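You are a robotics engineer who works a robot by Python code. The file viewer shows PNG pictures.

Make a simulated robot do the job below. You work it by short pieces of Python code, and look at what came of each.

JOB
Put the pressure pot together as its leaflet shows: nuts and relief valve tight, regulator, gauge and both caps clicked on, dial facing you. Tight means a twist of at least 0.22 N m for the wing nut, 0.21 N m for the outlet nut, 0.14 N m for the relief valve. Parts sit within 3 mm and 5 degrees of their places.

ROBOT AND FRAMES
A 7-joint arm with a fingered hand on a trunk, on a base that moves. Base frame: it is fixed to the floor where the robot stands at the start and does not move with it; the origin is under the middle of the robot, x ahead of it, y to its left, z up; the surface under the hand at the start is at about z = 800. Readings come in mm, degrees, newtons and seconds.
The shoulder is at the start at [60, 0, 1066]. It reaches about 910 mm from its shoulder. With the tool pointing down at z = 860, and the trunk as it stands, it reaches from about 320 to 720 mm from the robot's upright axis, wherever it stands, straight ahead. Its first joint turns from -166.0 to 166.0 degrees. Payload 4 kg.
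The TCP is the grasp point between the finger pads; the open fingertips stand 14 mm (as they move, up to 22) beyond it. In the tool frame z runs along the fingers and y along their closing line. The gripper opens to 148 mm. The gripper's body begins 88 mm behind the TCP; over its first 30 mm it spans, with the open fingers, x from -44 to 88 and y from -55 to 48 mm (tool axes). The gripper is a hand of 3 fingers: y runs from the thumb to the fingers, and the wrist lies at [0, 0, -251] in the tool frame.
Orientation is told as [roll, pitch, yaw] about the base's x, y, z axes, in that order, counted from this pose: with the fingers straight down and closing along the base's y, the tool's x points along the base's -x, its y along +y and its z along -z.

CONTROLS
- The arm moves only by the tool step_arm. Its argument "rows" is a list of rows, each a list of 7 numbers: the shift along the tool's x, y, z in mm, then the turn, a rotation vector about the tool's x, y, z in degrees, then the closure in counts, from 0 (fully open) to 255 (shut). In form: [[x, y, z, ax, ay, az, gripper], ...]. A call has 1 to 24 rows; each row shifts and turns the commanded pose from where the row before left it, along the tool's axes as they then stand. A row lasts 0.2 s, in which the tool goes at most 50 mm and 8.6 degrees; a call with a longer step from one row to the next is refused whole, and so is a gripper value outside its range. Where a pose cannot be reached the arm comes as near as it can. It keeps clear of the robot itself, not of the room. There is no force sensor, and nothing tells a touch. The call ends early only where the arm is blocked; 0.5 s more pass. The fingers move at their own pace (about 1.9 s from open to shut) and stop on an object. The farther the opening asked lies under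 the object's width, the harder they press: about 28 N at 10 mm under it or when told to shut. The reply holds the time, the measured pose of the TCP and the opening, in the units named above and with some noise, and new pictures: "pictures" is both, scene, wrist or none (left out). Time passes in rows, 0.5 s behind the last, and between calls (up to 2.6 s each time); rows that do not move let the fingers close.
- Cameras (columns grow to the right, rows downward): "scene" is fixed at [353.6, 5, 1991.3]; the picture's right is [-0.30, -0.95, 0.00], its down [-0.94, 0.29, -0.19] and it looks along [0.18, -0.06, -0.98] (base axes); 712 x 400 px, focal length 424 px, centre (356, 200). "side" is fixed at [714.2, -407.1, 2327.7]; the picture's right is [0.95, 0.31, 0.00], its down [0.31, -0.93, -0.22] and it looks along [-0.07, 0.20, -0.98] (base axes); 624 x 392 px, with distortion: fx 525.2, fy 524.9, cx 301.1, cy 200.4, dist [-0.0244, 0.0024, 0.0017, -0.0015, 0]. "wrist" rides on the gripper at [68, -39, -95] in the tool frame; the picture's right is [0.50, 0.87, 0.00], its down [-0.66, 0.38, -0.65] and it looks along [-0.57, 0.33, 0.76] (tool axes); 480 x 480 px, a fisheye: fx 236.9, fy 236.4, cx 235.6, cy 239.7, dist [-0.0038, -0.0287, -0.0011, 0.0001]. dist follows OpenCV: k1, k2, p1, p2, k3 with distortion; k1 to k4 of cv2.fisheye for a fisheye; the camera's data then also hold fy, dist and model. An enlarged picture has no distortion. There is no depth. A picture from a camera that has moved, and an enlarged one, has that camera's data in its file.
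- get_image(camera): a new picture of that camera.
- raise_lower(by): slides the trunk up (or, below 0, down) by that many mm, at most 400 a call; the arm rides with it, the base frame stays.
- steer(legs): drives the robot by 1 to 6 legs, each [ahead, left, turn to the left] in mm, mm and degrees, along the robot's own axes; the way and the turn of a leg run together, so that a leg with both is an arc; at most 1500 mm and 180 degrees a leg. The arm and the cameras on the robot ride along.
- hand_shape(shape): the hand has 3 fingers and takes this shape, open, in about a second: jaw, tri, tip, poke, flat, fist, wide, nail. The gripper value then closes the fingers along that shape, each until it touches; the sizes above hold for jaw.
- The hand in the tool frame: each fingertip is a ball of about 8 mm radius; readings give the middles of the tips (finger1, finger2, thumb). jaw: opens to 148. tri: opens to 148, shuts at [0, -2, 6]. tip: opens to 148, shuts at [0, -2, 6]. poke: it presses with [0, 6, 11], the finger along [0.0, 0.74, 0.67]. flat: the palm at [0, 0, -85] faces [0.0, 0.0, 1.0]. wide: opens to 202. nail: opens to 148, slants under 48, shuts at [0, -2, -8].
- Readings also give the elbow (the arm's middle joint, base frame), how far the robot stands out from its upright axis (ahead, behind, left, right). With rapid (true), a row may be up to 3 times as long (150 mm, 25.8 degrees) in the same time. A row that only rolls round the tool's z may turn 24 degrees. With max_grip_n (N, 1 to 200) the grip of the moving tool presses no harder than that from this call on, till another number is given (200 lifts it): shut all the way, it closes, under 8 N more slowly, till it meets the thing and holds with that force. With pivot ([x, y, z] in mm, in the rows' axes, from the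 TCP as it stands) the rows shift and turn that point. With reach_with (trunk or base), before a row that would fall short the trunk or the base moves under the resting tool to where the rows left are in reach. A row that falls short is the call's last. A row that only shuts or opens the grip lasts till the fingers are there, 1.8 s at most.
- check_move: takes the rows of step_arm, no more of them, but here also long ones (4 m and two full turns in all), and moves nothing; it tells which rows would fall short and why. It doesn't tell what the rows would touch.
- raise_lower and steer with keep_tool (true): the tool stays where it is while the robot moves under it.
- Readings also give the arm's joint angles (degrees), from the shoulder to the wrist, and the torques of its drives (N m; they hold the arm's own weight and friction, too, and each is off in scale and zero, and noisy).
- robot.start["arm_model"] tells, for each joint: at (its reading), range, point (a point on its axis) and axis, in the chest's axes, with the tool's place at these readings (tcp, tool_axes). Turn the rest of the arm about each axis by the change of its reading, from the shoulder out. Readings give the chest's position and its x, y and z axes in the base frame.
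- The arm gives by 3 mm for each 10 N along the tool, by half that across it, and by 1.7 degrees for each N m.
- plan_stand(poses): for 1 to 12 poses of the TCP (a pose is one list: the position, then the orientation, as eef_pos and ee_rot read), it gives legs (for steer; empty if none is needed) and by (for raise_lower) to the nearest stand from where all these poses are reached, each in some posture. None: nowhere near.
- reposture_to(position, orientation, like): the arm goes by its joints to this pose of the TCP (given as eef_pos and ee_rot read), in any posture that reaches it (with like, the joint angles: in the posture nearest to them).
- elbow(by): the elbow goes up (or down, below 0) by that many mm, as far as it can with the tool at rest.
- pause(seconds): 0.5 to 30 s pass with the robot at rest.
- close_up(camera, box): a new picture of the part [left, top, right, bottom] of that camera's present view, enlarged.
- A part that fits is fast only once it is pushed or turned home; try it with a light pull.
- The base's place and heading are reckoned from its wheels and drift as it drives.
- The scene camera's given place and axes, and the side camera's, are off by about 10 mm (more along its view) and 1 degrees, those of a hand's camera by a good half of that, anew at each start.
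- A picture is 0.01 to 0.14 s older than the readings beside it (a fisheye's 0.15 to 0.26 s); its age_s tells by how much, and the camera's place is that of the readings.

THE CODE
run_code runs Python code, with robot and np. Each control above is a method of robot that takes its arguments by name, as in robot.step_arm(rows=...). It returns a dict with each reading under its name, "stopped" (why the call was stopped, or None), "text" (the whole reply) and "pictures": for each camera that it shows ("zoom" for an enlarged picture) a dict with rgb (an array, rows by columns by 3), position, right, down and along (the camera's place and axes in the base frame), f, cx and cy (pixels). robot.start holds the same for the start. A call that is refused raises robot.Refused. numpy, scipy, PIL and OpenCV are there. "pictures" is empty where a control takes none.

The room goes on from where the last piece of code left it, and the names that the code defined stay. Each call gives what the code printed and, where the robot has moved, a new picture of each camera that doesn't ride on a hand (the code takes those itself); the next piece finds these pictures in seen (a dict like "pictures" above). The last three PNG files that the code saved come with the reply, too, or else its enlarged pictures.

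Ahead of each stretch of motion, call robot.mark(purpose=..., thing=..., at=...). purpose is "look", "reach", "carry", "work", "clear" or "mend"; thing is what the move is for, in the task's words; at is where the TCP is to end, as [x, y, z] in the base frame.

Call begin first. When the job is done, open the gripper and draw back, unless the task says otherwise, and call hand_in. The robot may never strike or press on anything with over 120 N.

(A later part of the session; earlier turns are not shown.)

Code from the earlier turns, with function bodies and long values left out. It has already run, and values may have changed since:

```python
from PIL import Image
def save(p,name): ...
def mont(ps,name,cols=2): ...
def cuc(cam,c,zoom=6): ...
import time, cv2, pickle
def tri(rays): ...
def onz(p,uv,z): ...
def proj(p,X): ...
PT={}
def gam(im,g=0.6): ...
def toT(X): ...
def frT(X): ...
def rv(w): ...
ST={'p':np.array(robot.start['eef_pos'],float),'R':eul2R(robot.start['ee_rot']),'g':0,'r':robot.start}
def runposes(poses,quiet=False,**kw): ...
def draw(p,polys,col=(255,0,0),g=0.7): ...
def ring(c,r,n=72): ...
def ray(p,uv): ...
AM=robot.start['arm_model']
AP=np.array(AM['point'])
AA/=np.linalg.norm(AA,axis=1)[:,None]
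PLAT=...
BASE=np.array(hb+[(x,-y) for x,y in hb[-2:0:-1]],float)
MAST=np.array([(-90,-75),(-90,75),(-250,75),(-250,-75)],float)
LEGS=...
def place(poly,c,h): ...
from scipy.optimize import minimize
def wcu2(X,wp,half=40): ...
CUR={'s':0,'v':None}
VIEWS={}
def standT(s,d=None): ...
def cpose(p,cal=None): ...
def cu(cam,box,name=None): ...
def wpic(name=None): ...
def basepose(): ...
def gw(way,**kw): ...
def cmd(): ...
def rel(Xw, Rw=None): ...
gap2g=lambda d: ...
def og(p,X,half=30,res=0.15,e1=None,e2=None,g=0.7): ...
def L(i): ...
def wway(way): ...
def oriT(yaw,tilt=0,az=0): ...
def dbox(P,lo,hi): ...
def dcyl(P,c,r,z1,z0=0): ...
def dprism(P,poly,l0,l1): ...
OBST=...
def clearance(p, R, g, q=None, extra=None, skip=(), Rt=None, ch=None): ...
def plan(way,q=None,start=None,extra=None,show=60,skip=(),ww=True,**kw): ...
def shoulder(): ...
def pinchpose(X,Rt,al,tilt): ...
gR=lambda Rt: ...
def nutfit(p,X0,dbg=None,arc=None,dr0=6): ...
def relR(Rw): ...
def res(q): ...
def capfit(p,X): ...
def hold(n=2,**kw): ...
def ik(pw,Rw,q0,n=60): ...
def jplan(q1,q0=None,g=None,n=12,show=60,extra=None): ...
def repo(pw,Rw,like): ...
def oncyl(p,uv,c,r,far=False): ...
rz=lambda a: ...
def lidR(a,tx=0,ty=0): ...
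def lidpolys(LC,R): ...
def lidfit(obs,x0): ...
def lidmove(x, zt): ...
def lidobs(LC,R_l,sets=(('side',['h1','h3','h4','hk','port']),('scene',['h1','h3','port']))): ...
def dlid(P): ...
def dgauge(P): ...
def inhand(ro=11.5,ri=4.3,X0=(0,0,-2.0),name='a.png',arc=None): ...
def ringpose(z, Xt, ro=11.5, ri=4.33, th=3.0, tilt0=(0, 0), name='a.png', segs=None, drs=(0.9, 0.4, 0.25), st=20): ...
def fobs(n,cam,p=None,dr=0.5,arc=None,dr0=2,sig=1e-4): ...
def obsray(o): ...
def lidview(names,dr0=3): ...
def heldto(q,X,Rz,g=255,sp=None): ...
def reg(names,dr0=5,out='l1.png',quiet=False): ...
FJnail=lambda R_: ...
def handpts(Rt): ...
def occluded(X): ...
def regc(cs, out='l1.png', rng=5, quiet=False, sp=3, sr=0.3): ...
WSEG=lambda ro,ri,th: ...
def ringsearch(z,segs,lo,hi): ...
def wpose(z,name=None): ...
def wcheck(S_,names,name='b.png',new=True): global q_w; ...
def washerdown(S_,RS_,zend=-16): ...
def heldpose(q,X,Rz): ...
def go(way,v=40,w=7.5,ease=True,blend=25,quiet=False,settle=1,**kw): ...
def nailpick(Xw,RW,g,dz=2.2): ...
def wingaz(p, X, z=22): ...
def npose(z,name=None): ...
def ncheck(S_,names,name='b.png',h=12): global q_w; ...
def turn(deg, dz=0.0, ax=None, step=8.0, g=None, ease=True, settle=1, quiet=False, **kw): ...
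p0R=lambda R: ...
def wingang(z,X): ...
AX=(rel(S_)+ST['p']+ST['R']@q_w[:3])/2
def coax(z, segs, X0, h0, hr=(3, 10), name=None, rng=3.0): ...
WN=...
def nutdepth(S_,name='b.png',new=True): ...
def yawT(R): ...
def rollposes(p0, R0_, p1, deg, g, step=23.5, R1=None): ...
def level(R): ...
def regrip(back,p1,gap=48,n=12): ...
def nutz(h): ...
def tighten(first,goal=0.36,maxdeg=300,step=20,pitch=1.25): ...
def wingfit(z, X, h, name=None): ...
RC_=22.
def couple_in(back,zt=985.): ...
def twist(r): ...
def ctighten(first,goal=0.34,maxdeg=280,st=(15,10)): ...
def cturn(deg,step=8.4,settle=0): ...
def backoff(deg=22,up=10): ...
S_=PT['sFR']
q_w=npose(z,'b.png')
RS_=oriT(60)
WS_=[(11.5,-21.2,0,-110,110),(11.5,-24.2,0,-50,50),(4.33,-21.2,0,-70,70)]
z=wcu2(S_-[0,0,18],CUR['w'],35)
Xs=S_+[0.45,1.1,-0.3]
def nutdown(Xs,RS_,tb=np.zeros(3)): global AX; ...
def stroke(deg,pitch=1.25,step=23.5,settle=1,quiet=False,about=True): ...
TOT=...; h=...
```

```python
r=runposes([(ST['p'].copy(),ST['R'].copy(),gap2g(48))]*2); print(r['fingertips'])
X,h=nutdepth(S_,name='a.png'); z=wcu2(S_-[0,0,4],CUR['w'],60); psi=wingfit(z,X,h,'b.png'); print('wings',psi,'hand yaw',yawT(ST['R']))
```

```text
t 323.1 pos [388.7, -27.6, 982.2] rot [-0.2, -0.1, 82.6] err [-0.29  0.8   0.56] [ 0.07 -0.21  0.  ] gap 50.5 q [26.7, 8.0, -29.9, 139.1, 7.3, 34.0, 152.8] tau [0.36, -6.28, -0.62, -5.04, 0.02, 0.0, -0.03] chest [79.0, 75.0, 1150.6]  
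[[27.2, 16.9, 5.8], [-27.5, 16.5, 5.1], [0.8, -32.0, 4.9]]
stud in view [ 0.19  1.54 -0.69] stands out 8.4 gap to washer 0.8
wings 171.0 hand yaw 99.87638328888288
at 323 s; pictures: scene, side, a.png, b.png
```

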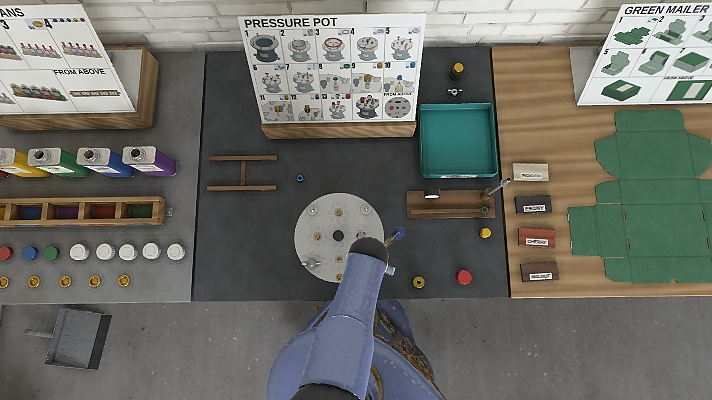

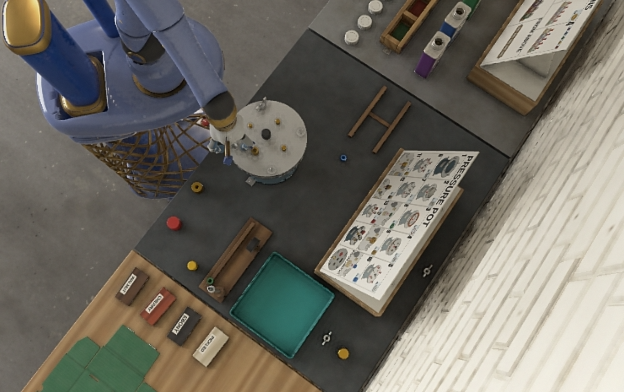

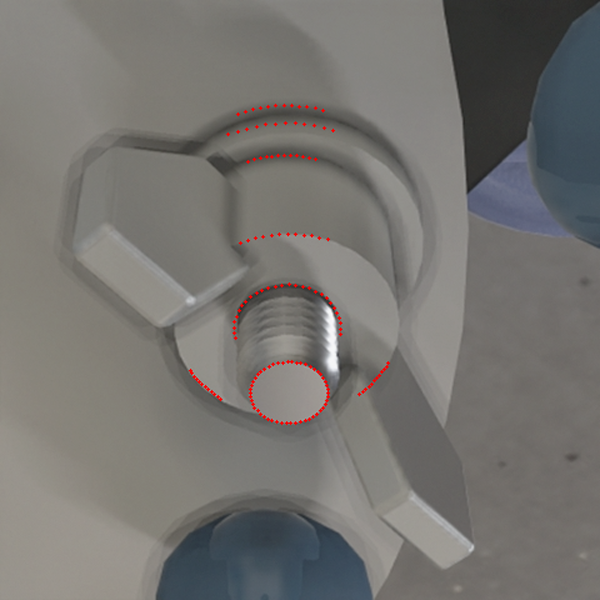

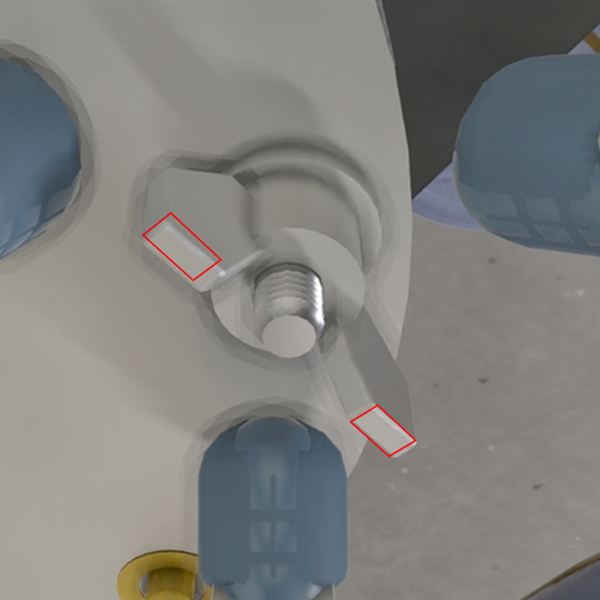

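```python
def couple_in(psi,want,zt=985.,lead=45):
    # open hand: centre it, roll back by about want, and put a pair of tips lead degrees behind the wings
    y0=yawT(ST['R']); B=(psi+lead-120-y0)%60; B+=60*np.floor((want-B)/60); y=y0+B
    k=[k for k in range(3) if abs((y+120+120*k-psi-lead+90)%180-90)<1][0]; a=np.radians(y+30+120*k); u=standT(CUR['s'])[0].T@frT([np.cos(a),np.sin(a),0])
    p0,R0_=ST['p'].copy(),ST['R'].copy(); pc=np.array([AX[0],AX[1],zt]); g=gap2g(48); pre=[]
    if np.linalg.norm((p0-pc)[:2])>4: pre=[((p0+pc)/2,R0_,g),(pc,R0_,g),(pc,R0_,g)]; p0=pc
    ps=rollposes(p0,R0_,pc,B,g); p1,R1,g=ps[-1]; p2=p1+u*RC_/2; g2=gR(RC_); print('back',B,'pair',k)
    r=runposes(pre+ps+[((p1+p2)/2,R1,(g+g2)/2),(p2,R1,g2),(p2,R1,g2)],max_grip_n=200); print(r['fingertips'])
def cturn(deg,step=8.4,settle=0,dz=0):
    ax=np.array([AX[0],AX[1],ST['p'][2]]); n=max(1,int(np.ceil(deg/step))); p0,R0_=ST['p'].copy(),ST['R'].copy(); ps=[]
    for t in np.arange(1,n+1)/n: Rz=rv([0,0,-deg*t]); ps.append((ax+Rz@(p0-ax)-[0,0,dz*t],Rz@R0_,ST['g']))
    return runposes(ps+[ps[-1]]*settle,True,**({'rapid':True} if step>8.5 else {}))
AX=AX+[0.1,0.3,0]
couple_in(170,318,zt=985.3)
r=cturn(240,step=16,dz=0.6); print(twist(r),r['joint angles'])
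if twist(r)[0]<0.2:
    tot=ctighten(30,maxdeg=165-r['joint angles'][6],goal=0.36,st=(16,10))
r=hold(1); w=wpic(); z=wcu2(S_-[0,0,4],w,60); Image.fromarray(cv2.resize(gam(z['rgb'],.7),(600,600),interpolation=cv2.INTER_CUBIC)).save('b.png')
```

```text
back 295.1236167111171 pair 2
t 327.0 pos [391.7, -37.8, 984.1] rot [0.1, 0.2, 17.5] err [-0.74  0.78 -1.2 ] [ 0.03  0.22 -0.22] gap 31.6 q [61.2, 7.5, 5.0, 137.3, -1.3, 35.4, -134.7] tau [0.75, -6.83, -0.25, -5.67, 0.05, -0.36, -0.01] chest [79.0, 75.0, 1149.9]  
[[17.4, 9.7, 3.3], [-13.7, 7.9, 2.6], [0.3, -18.5, 2.9]]
(np.float64(0.10276044960339802), array([2.91, 6.53])) [35.3, 7.0, -18.8, 138.3, 4.0, 35.2, 103.2]
30 twist 0.271 F [6.6 8.1] tau7 0.31 yaw err 0.48 q7 130.6 [[20.5, 7.2, 5.4], [-19.2, 15.0, 6.7], [-0.4, -21.5, 6.1]]
40 twist 0.447 F [7.  7.1] tau7 0.49 yaw err 0.78 q7 139.5 [[19.7, 3.6, 5.2], [-19.0, 18.6, 6.0], [-0.4, -21.5, 6.1]]
t 334.0 pos [398.1, -28.7, 986.3] rot [0.1, -0.1, 98.6] err [-1.89 -2.08  1.6 ] [0.08 0.11 0.88] gap 27.8 q [31.1, 8.2, -24.3, 137.1, 5.9, 35.5, 139.4] tau [-0.42, -7.63, 0.35, -6.93, 1.91, -0.64, 0.55] chest [78.6, 74.6, 1149.9]
at 334 s; pictures: scene, side, b.png
```

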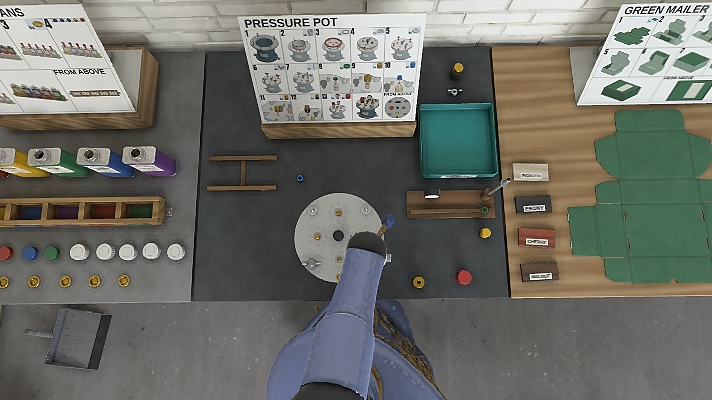

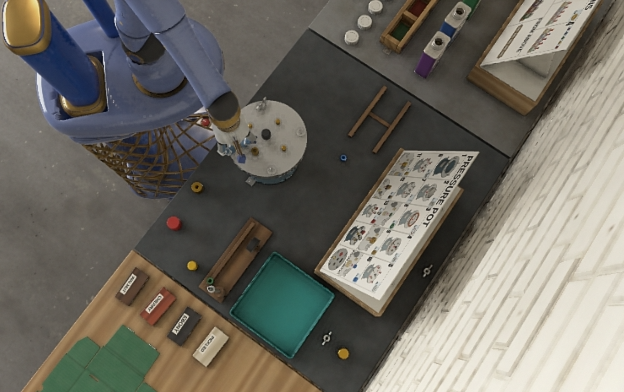

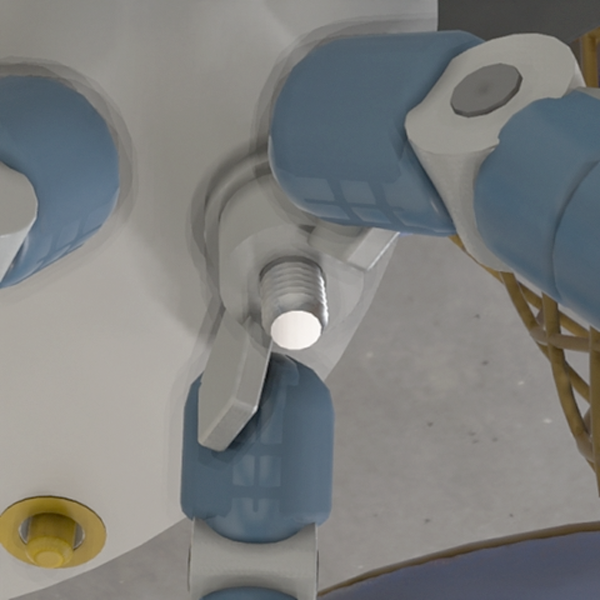

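```python
robot.mark(purpose='clear',thing='wing nut',at=[float(v) for v in cmd()[0]+[0,0,45]])
Pb,Rb=backoff(30,2); gw([(Pb,Rb,ST['g'],10),(Pb+[0,0,30],Rb,gap2g(34),15)],v=15,blend=5)
w=wpic(); VIEWS[CUR['v']]['e']=np.array([0.3,0,0,0,0,0.]); z=wcu2(S_-[0,0,10],w,36); X,h=coax(z,WN,S_,5,name='a.png'); print(X-S_,h); psi=wingfit(z,X,h,'b.png'); print(psi)
zs=[cuc(c,proj(dict(seen[c]),PT['sFL'])[0],6) for c in ('scene','side')]; mont([og(p,PT['sFL']-[0,0,10],30,0.12) for p in zs],'c.png')
```

```text
t 336.1 pos [396.0, -21.7, 1017.7] rot [-0.1, -0.3, 127.6] err [-1.79 -0.33  1.  ] [ 0.3   0.1  -0.12] gap 34.7 q [32.3, 2.5, -21.4, 135.8, 1.7, 42.1, 115.4] tau [0.39, -5.69, -0.15, -6.1, 0.02, 0.01, -0.03] chest [79.1, 75.0, 1149.9]  
[-0.01 -0.46  0.72] 9.150192631698484
131.0
at 336 s; pictures: scene, side, a.png, b.png, c.png
```

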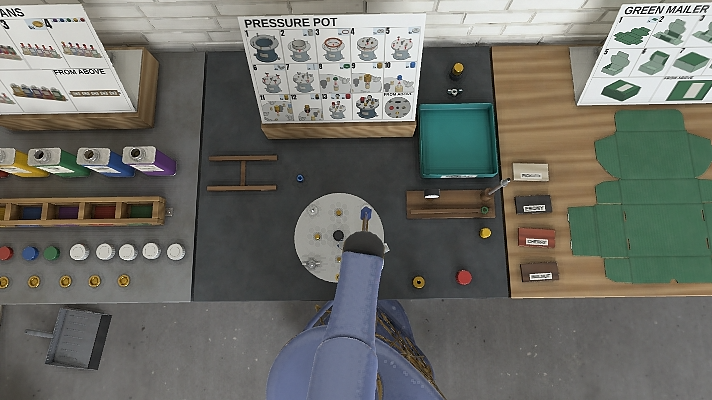

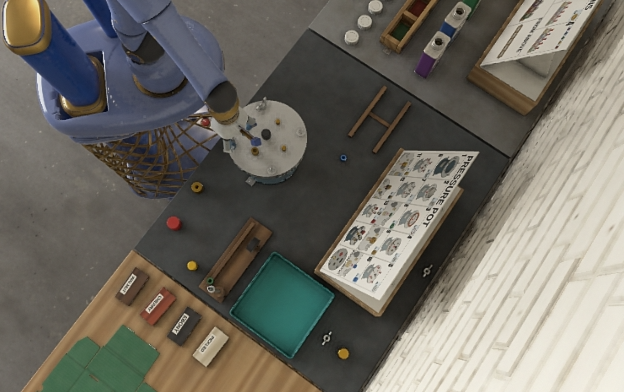

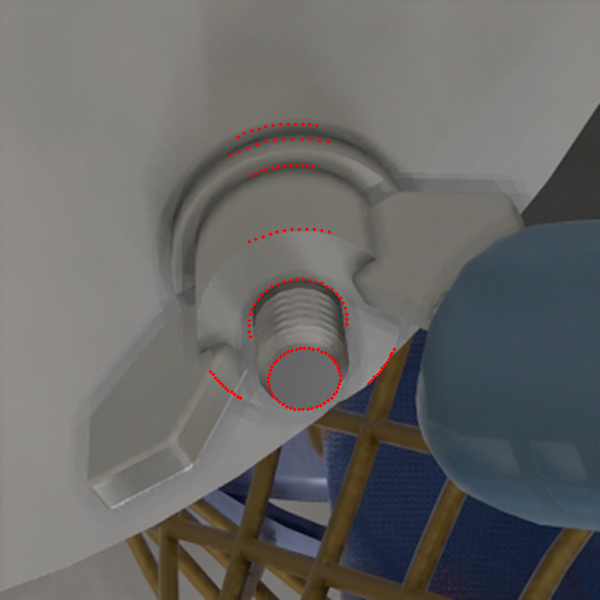

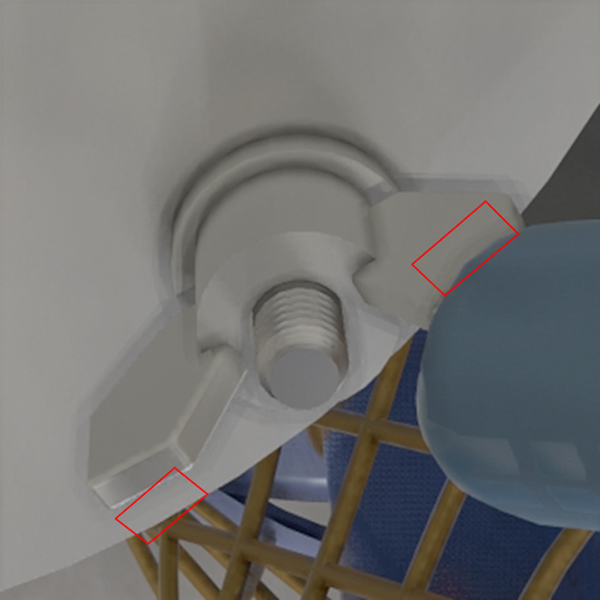

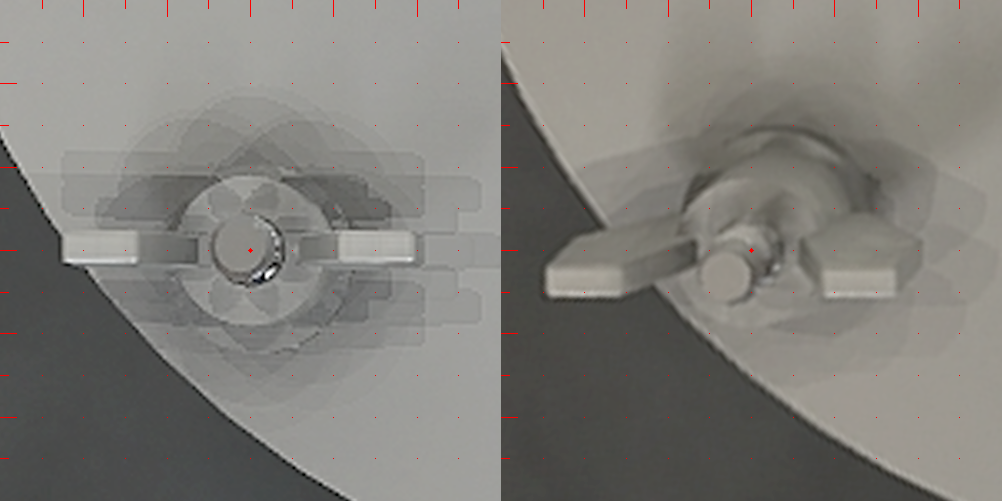

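```python
N4=frT([1016,137,810.3])
a=cuc('side',proj(dict(seen['side']),frT([960,0,820]))[0],2.5); save(a,'a.png')
b=cuc('scene',proj(dict(seen['scene']),frT([900,-100,820]))[0],3); save(b,'b.png')
c4=cuc('side',proj(dict(seen['side']),N4)[0],6); N3=[cuc(c,proj(dict(seen[c]),frT([915,-185,815]))[0],6) for c in ('scene','side')]
mont([og(c4,N4,60,0.25)]+[og(p,frT([915,-185,810.3]),60,0.25) for p in N3],'c.png',3)
print(PLAT.round().tolist() if len(PLAT)<30 else PLAT[::4].round().tolist()); print(BASE.round().tolist() if len(BASE)<30 else BASE[::4].round().tolist()); print(MAST.round().tolist()); print(np.round(LEGS).tolist())
print(basepose(), toT(shoulder()))
```

```text
[[234.0, 35.0], [226.0, 81.0], [196.0, 132.0], [140.0, 182.0], [57.0, 217.0], [-29.0, 225.0], [-110.0, 220.0], [-219.0, 200.0], [-295.0, 130.0], [-320.0, 35.0], [-287.0, -74.0], [-220.0, -119.0], [-100.0, -141.0], [4.0, -139.0], [73.0, -130.0], [128.0, -115.0], [169.0, -89.0], [209.0, -48.0], [229.0, 5.0]]
[[268.0, 0.0], [236.0, 137.0], [215.0, 185.0], [178.0, 235.0], [158.0, 262.0], [128.0, 274.0], [40.0, 280.0], [-24.0, 255.0], [-109.0, 215.0], [-200.0, 160.0], [-285.0, 100.0], [-302.0, 0.0], [-285.0, -100.0], [-200.0, -160.0], [-109.0, -215.0], [-24.0, -255.0], [40.0, -280.0], [128.0, -274.0], [158.0, -262.0], [178.0, -235.0], [215.0, -185.0], [236.0, -137.0]]
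[[-90.0, -75.0], [-90.0, 75.0], [-250.0, 75.0], [-250.0, -75.0]]
[[[325.0, -282.0], [363.0, -282.0], [363.0, -245.0], [325.0, -245.0]], [[325.0, -360.0], [363.0, -360.0], [363.0, -323.0], [325.0, -323.0]], [[325.0, 523.0], [363.0, 523.0], [363.0, 558.0], [325.0, 558.0]], [[325.0, 573.0], [363.0, 573.0], [363.0, 610.0], [325.0, 610.0]], [[325.0, 1244.0], [363.0, 1244.0], [363.0, 1280.0], [325.0, 1280.0]]]
(array([55.08, 98.09]), np.float64(45.194754955851444)) [  97.36  140.66 1149.89]
at 336 s; pictures: a.png, b.png, c.png
```

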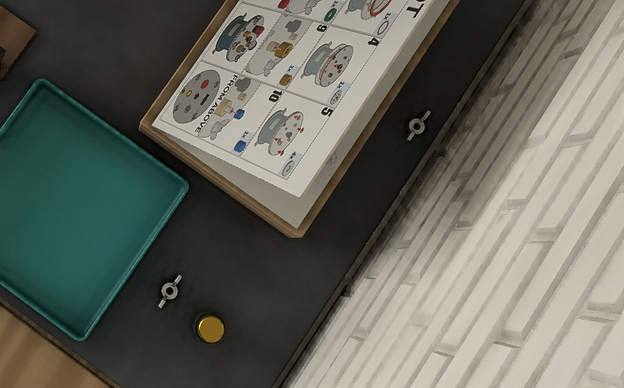

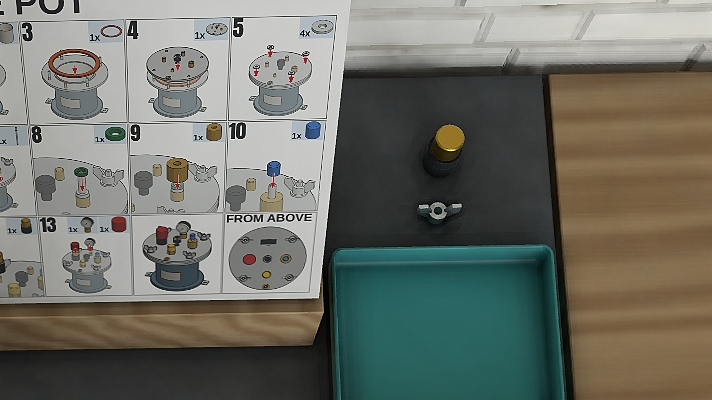

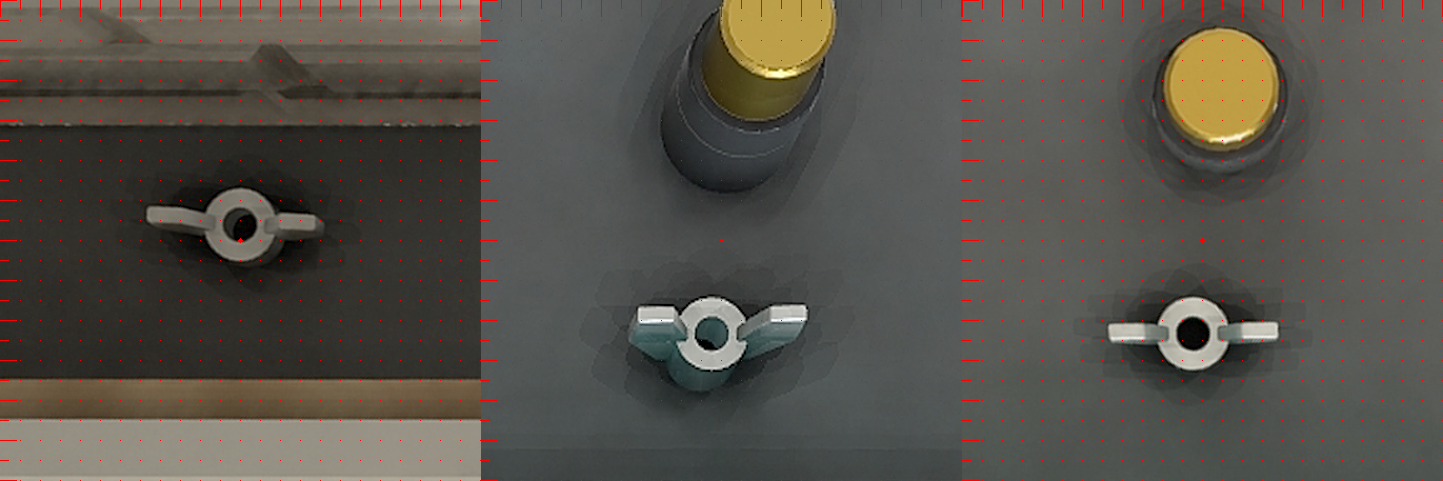

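```python
a=cu('side',[0,0,340,214]); Image.fromarray(cv2.resize(gam(a['rgb'],.7),None,fx=2,fy=2,interpolation=cv2.INTER_CUBIC)).save('a.png')
w=CUR['w']; Image.fromarray(cv2.resize(gam(w['rgb'],.7),(1100,1100),interpolation=cv2.INTER_CUBIC)).save('b.png')
Image.fromarray(cv2.resize(gam(np.asarray(robot.start['pictures']['side']['rgb']),.7),None,fx=2,fy=2,interpolation=cv2.INTER_CUBIC)).save('c.png')
print(AP.round(1),AA.round(2),AM['tcp']); print([round(np.linalg.norm(AP[i]-AP[j]),1) for i,j in ((1,3),(3,5))], np.linalg.norm(np.array(AM['tcp'])-AP[5]))
```

```text
[[  60.     0.  -161.7]
 [  60.     0.     0.2]
 [  33.2    3.4   97.5]
 [  -5.6  -15.4  332. ]
 [  62.3  -95.1  364.9]
 [ 214.7 -253.5  358.4]
 [ 214.7 -253.5  288.4]] [[ 0.    0.   -1.  ]
 [ 0.13  0.99  0.  ]
 [-0.27  0.03  0.96]
 [ 0.71  0.68  0.17]
 [ 0.69 -0.72 -0.03]
 [ 0.72  0.69  0.  ]
 [ 0.    0.   -1.  ]] [214.7, -253.4, 107.7]
[np.float64(338.6), np.float64(325.5)] 250.70001994415554
at 336 s; pictures: a.png, b.png, c.png
```

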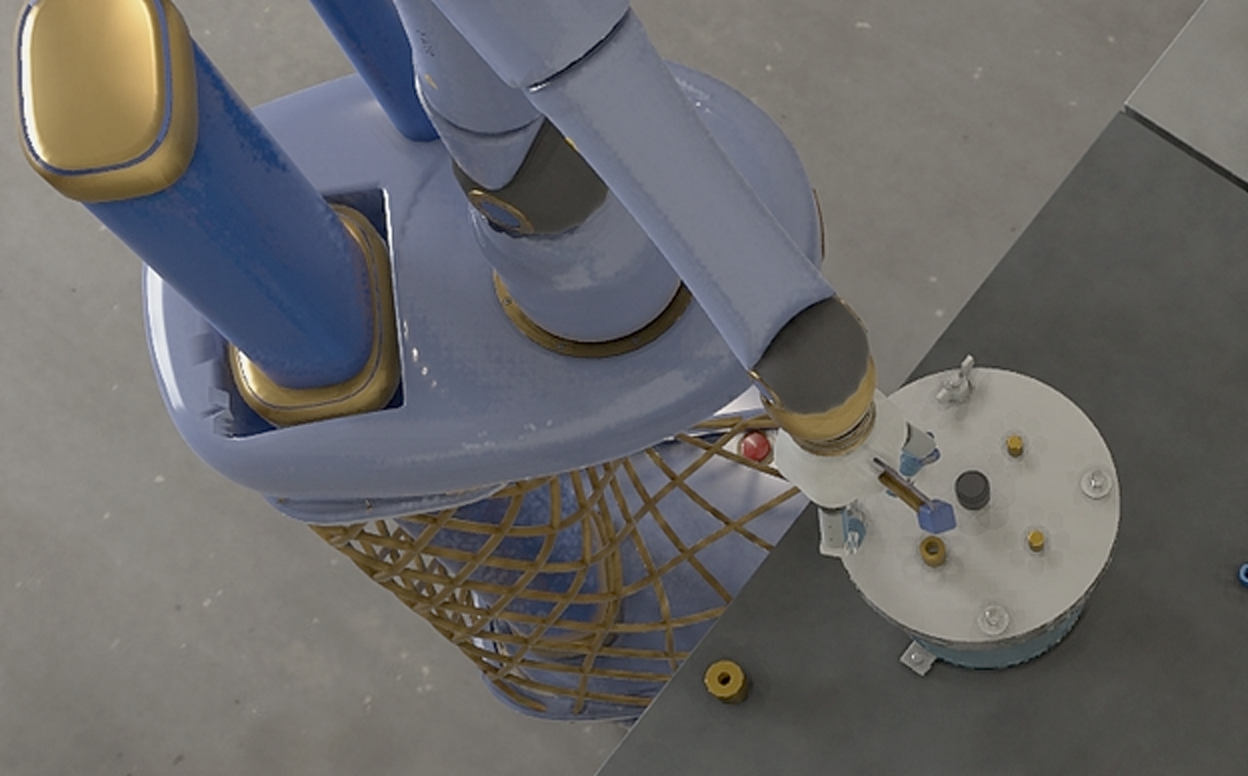

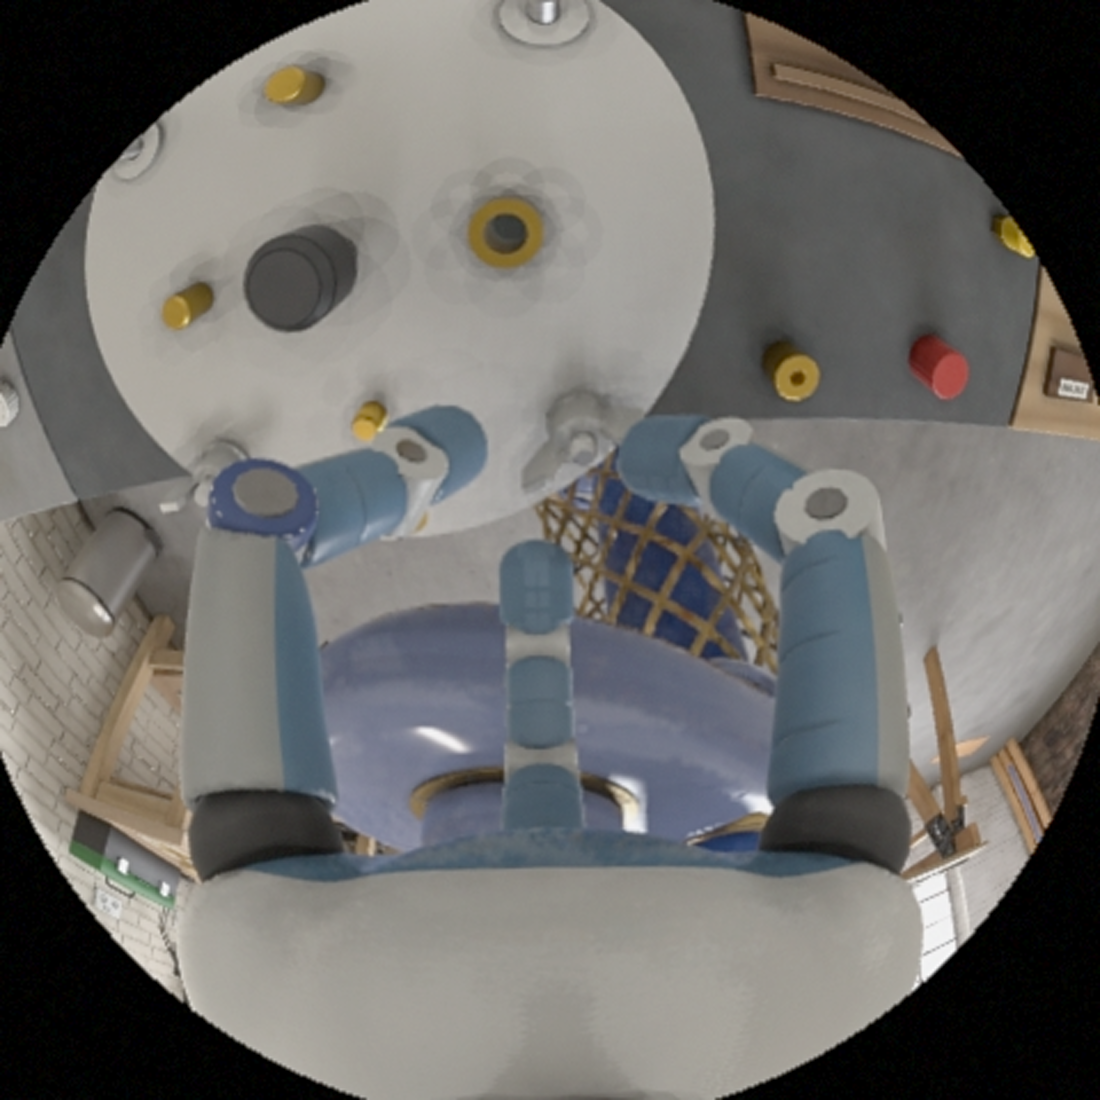

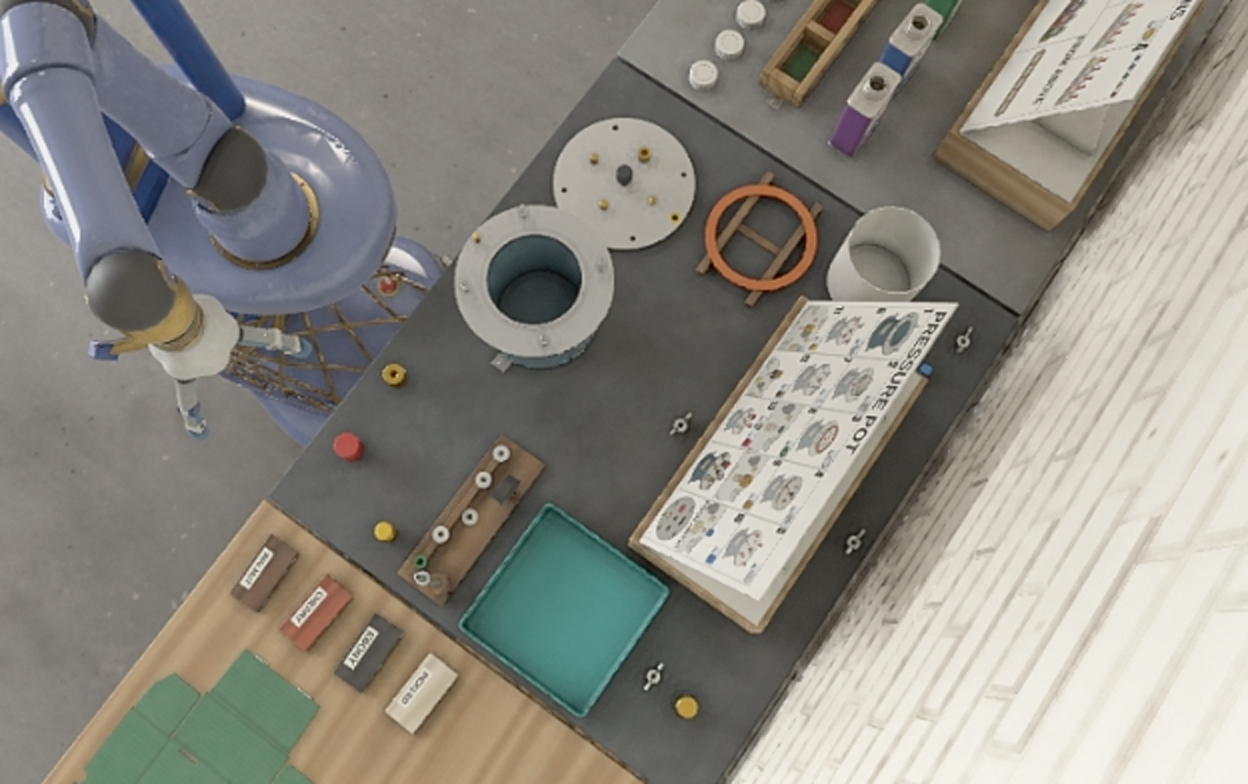

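```python
def dtent(P):
    # convex prism, fast
    poly=np.array([(767,886),(767,897),(917,1155),(926,1152),(964,886)],float); Q=P[:,[0,2]]; d=[];ins=[]
    for a,b in zip(poly,np.roll(poly,-1,0)):
        t=np.clip((Q-a)@(b-a)/((b-a)@(b-a)),0,1); d.append(np.linalg.norm(Q-a-t[:,None]*(b-a),axis=1)); ins.append((b-a)[0]*(Q-a)[:,1]-(b-a)[1]*(Q-a)[:,0]<0)
    a=np.min(d,0)*np.where(np.all(ins,0),-1,1); b=np.maximum(-49-P[:,1],P[:,1]-372); d=np.stack([a,b],1)
    return np.linalg.norm(np.maximum(d,0),axis=1)+np.minimum(d.max(1),0)
OBST['tent']=dtent; OBST['wall']=lambda P:1056-P[:,0]
HP,HN=handpts(13.5)
def rakeopt(S,theta,vt=1020,zt=815,gmax=90,m=5,Lt=187,A=None,seeds=6):
    best=None; rng_=np.random.default_rng(0)
    for A_ in ([30,150,270] if A is None else [A]):
        uA=np.array([np.cos(np.radians(A_)),np.sin(np.radians(A_)),0])
        def geo(x):
            tip=np.array([vt,x[0],zt]); az=np.radians(x[1]); th=np.radians(theta); d=np.array([np.cos(az)*np.cos(th),np.sin(az)*np.cos(th),-np.sin(th)]); G=tip-Lt*d
            a,p=np.radians(x[2:4]); zt_=np.array([np.cos(a)*np.cos(p),np.sin(a)*np.cos(p),-np.sin(p)]); e=d-zt_*(d@zt_); e/=np.linalg.norm(e)
            R=np.stack([-e,np.cross(zt_,-e),zt_],1)@np.stack([uA,np.cross([0,0,1],uA),[0,0,1]],1).T; P=G-R@(np.array([0,0,6])-uA*6.7); return P,R,G,d,np.degrees(np.arccos(d@zt_))
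        def con(x):
            P,R,G,d,g=geo(x); X=HP[:,:3]@R.T+P; W=P-251*R[:,2]; T=G+np.linspace(-8,Lt-30,12)[:,None]*d
            c=[(OBST[n](X)-HP[:,3]).min()-m for n in('box','tent','wall','table','tray')]+[(OBST[n](T)-8).min()-3 for n in('box','wall')]
            u=(W-S)/np.linalg.norm(W-S); return np.array(c+[655-np.linalg.norm(W-S),gmax-g,100-np.degrees(np.arccos(u@R[:,2]))])
        for s in range(seeds):
            x0=[100,90+rng_.uniform(-5,5),rng_.uniform(20,60),rng_.uniform(5,45)]
            r=minimize(lambda x:-x[0],x0,constraints=[{'type':'ineq','fun':con}],method='SLSQP',options={'maxiter':80})
            if con(r.x).min()>-0.5 and (best is None or r.x[0]>best[0][0]): best=(r.x,A_,geo(r.x),con(r.x))
    return best
for nm,S in (('central',[198,-55,1150]),('wood',[380,-640,1150]),('wood+',[425,-640,1150])):
    for th in (8,15,25,35,45):
        b=rakeopt(np.array(S,float),th,seeds=3)
        print(nm,th,None if b is None else (b[0].round(0),b[1],'grip',b[2][2].round(),'gamma',round(b[2][4]),b[3].round(0)))
```

```text
central 8 (array([124.,  88.,  28.,  19.]), 30, 'grip', array([1013.,  -61.,  841.]), 'gamma', 59, array([-0.,  3., 21.,  3., 26., 29., 26., -0., 31., 63.]))
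central 15 (array([126.,  91.,  27.,  22.]), 30, 'grip', array([1023.,  -55.,  863.]), 'gamma', 60, array([-0., -0., 10., 26., 60., 36., 22.,  0., 30., 64.]))
central 25 (array([119.,  91.,  29.,  31.]), 270, 'grip', array([1023.,  -50.,  894.]), 'gamma', 55, array([ -0.,  -0.,   9.,  65., 102.,  36.,  22.,   0.,  35.,  59.]))
central 35 (array([   574.,  -3209., -29661.,   7006.]), 270, 'grip', array([889., 495., 922.]), 'gamma', 22, array([ 31.,   0., 147.,  91., 379., 111.,  46.,  -0.,  68.,  99.]))
central 45 (array([77., 94., 29., 30.]), 270, 'grip', array([1030.,  -55.,  947.]), 'gamma', 52, array([ 46.,  -0.,   0., 118., 156.,  38.,  15.,  -0.,  38.,  56.]))
wood 8 (array([131.,  85.,  46.,  16.]), 30, 'grip', array([1004.,  -54.,  841.]), 'gamma', 39, array([-0.,  7., 25.,  1., 21., 21., 27., -0., 51., 93.]))
wood 15 (array([133.,  87.,  47.,  17.]), 270, 'grip', array([1009.,  -47.,  863.]), 'gamma', 38, array([ 0.,  0., 19.,  5., 49., 25., 27., -0., 52., 94.]))
wood 25 (array([127.,  87.,  46.,  26.]), 270, 'grip', array([1011.,  -42.,  894.]), 'gamma', 37, array([  0.,   0.,  16.,  59., 102.,  28.,  26.,  -0.,  53.,  86.]))
wood 35 (array([110.,  92.,  46.,  21.]), 270, 'grip', array([1025.,  -43.,  922.]), 'gamma', 42, array([ 24.,  -0.,   3.,  81., 128.,  37.,  20.,  -0.,  48.,  89.]))
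wood 45 (array([90., 94., 48., 21.]), 30, 'grip', array([1029.,  -42.,  947.]), 'gamma', 44, array([ 49.,  -0.,  -0., 109., 151.,  37.,  16.,  -0.,  46.,  86.]))
wood+ 8 (array([146.,  90.,  56.,  15.]), 150, 'grip', array([1020.,  -39.,  841.]), 'gamma', 34, array([-0.,  8., -0.,  0., 35., 36., 25.,  2., 56., 83.]))
wood+ 15 (array([151.,  91.,  53.,  13.]), 30, 'grip', array([1022.,  -30.,  863.]), 'gamma', 37, array([-0., -0.,  0., 16., 43., 36., 23.,  6., 53., 87.]))
wood+ 25 (array([144.,  91.,  50.,  21.]), 30, 'grip', array([1023.,  -26.,  894.]), 'gamma', 38, array([ -0.,  -0.,  -0.,  54., 105.,  37.,  22.,  14.,  52.,  91.]))
wood+ 35 (array([138.,  86.,  59.,  33.]), 270, 'grip', array([1010.,  -15.,  922.]), 'gamma', 22, array([ 10.,  -0.,   0.,  95., 142.,  29.,  27.,  -0.,  68.,  70.]))
wood+ 45 (array([109.,  95.,  66.,   9.]), 150, 'grip', array([1031.,  -23.,  947.]), 'gamma', 44, array([ 36.,  -0.,   0.,  76., 110.,  38.,  13.,   0.,  46.,  71.]))
at 336 s; pictures: none, as the robot has not moved
```

```python
zl=cu('wrist',[215,170,365,320]); Image.fromarray(cv2.resize(gam(zl['rgb'],.6),(960,960),interpolation=cv2.INTER_CUBIC)).save('a.png')
sl_=cu('side',[60,100,240,213]); Image.fromarray(cv2.resize(gam(sl_['rgb'],.6),None,fx=2,fy=2,interpolation=cv2.INTER_CUBIC)).save('b.png')
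sc_=cu('scene',[260,280,474,400]); Image.fromarray(cv2.resize(gam(sc_['rgb'],.6),None,fx=1.6,fy=1.6,interpolation=cv2.INTER_CUBIC)).save('c.png')
print(toT(cpose(zl)[0]),toT(cpose(sl_)[0]),toT(cpose(sc_)[0]))
```

```text
[ 463.55   94.42 1118.55] [ 801.09 -179.13 2323.43] [ 338.59  102.91 1999.97]
at 336 s; pictures: a.png, b.png, c.png
```

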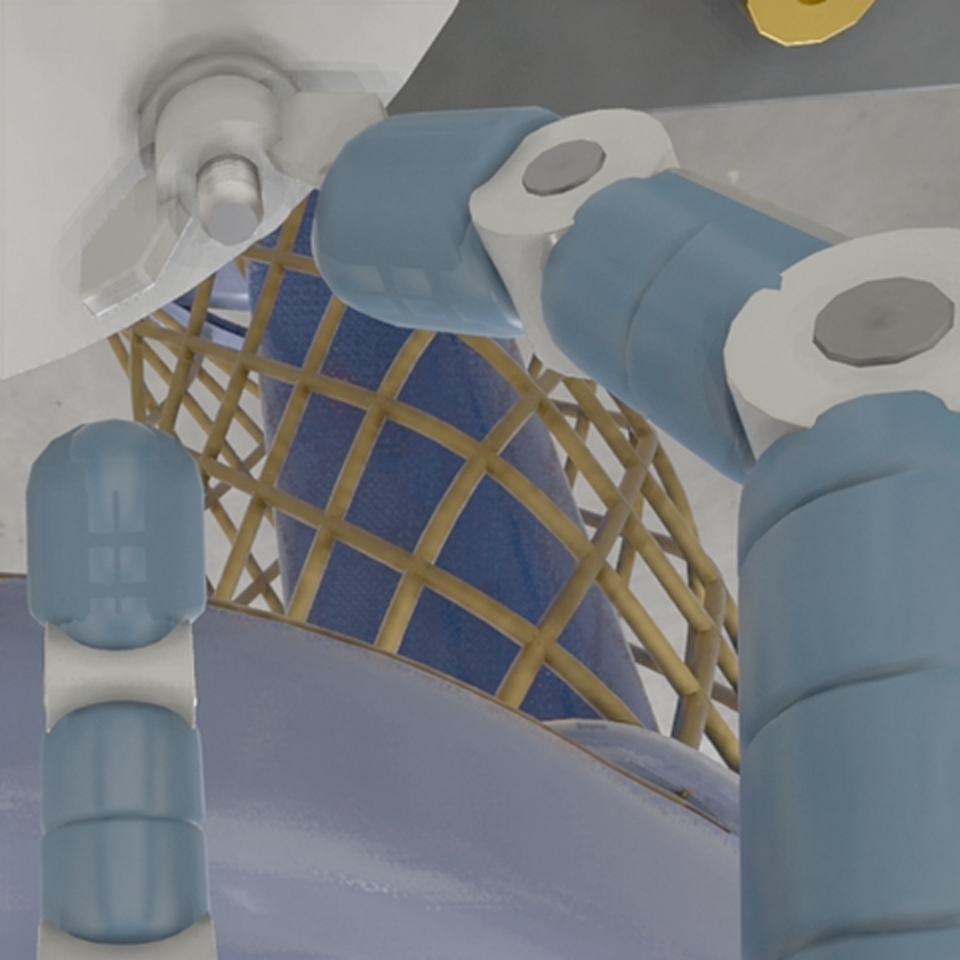

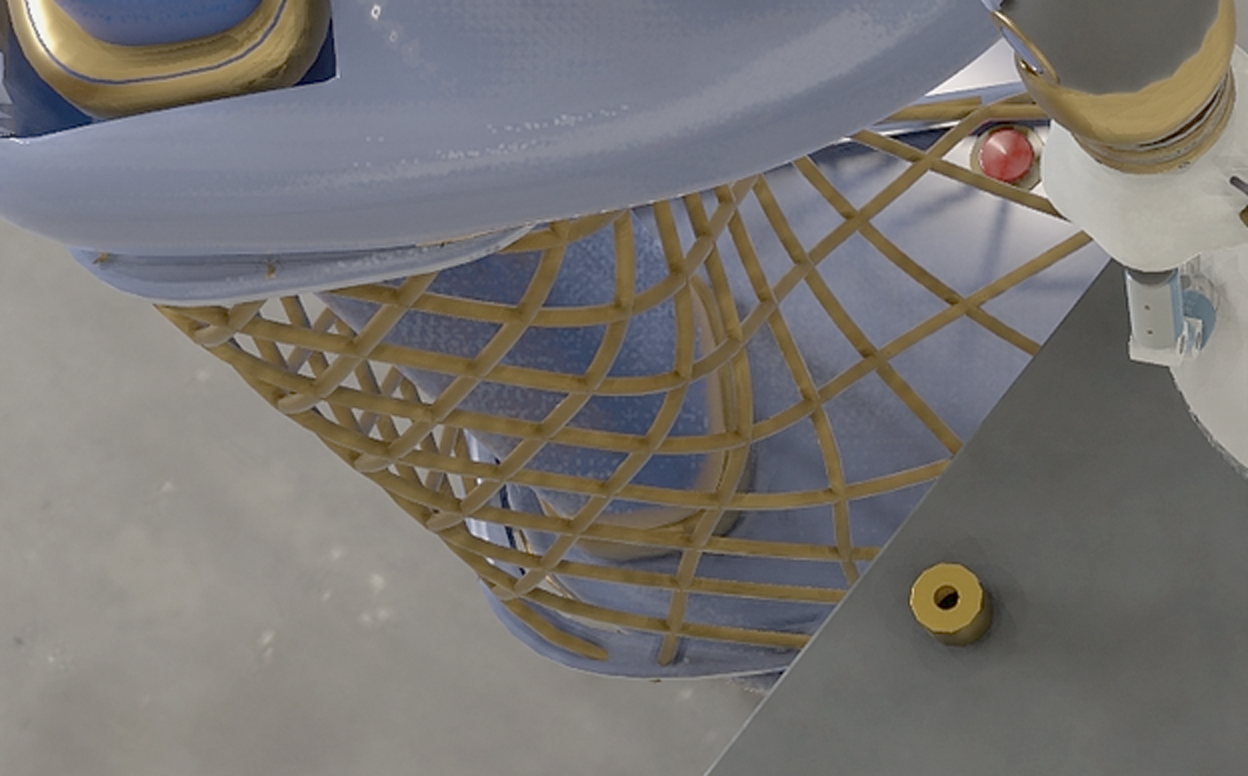

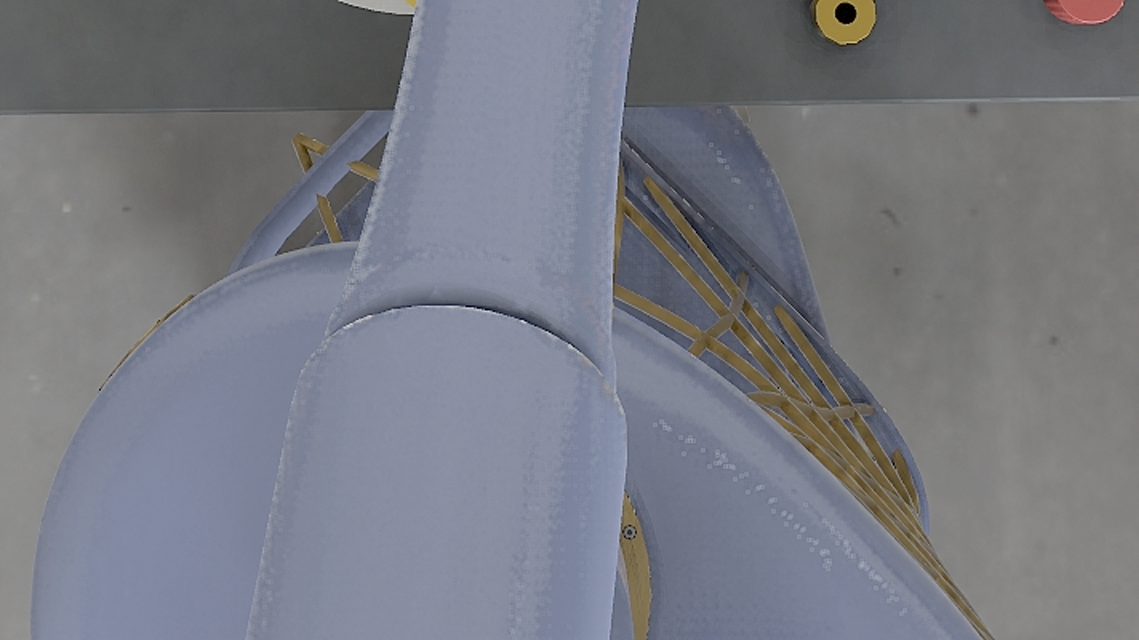

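```python
cB,hB=basepose()
def toB(X):
    T=toT(X); a=np.radians(hB); d=T[:2]-cB; return np.array([d[0]*np.cos(a)+d[1]*np.sin(a),-d[0]*np.sin(a)+d[1]*np.cos(a),T[2]])
for u in ((270,268),(100,260),(440,243)):
    X,e=tri([ray(sl_,np.array(u)/2),ray(zl,np.array((685,795))/2)]); print(u,toB(X).round(),np.round(e,1))
for zc in (760,800,840,880):
    print(zc,[toB(onz(sl_,np.array(u)/2,zc))[:2].round().tolist() for u in ((530,230),(440,270),(180,305),(72,255))],[toB(onz(zl,np.array(u)/2,zc))[:2].round().tolist() for u in ((545,718),(620,725),(690,748),(740,775))])
# overlay candidate cross-sections on the views
def fromB(P): P=np.atleast_2d(P); return frT(np.c_[place(P[:,:2],cB,hB),P[:,2]])
i1=draw(sl_,[fromB(ring([-170,0,z_],130)) for z_ in (800,)]+[fromB(np.c_[np.vstack([MAST,MAST[:1]]),[z_]*5]) for z_ in (300,800)],g=.6)
i2=draw(zl,[fromB(ring([-170,0,z_],130)) for z_ in (800,)]+[fromB(np.c_[np.vstack([MAST,MAST[:1]]),[z_]*5]) for z_ in (300,550,800)],g=.6)
Image.fromarray(cv2.resize(i1,None,fx=1.6,fy=1.6)).save('a.png'); Image.fromarray(cv2.resize(i2,None,fx=1.6,fy=1.6)).save('b.png')
```

```text
(270, 268) [-188.  -90.  811.] [7.7 7.7]
(100, 260) [-287.  -46.  747.] [7.9 7.9]
(440, 243) [ -95. -124.  872.] [0.6 0.6]
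760 [[-87.0, -79.0], [-129.0, -91.0], [-248.0, -88.0], [-295.0, -55.0]] [[-168.0, -41.0], [-198.0, -60.0], [-238.0, -70.0], [-275.0, -73.0]]
800 [[-76.0, -95.0], [-118.0, -107.0], [-234.0, -104.0], [-279.0, -72.0]] [[-117.0, -69.0], [-144.0, -86.0], [-179.0, -95.0], [-212.0, -97.0]]
840 [[-66.0, -112.0], [-106.0, -123.0], [-219.0, -120.0], [-263.0, -89.0]] [[-67.0, -97.0], [-90.0, -112.0], [-121.0, -120.0], [-150.0, -122.0]]
880 [[-55.0, -128.0], [-94.0, -140.0], [-204.0, -137.0], [-247.0, -107.0]] [[-16.0, -125.0], [-36.0, -138.0], [-63.0, -144.0], [-87.0, -146.0]]
at 336 s; pictures: a.png, b.png
```

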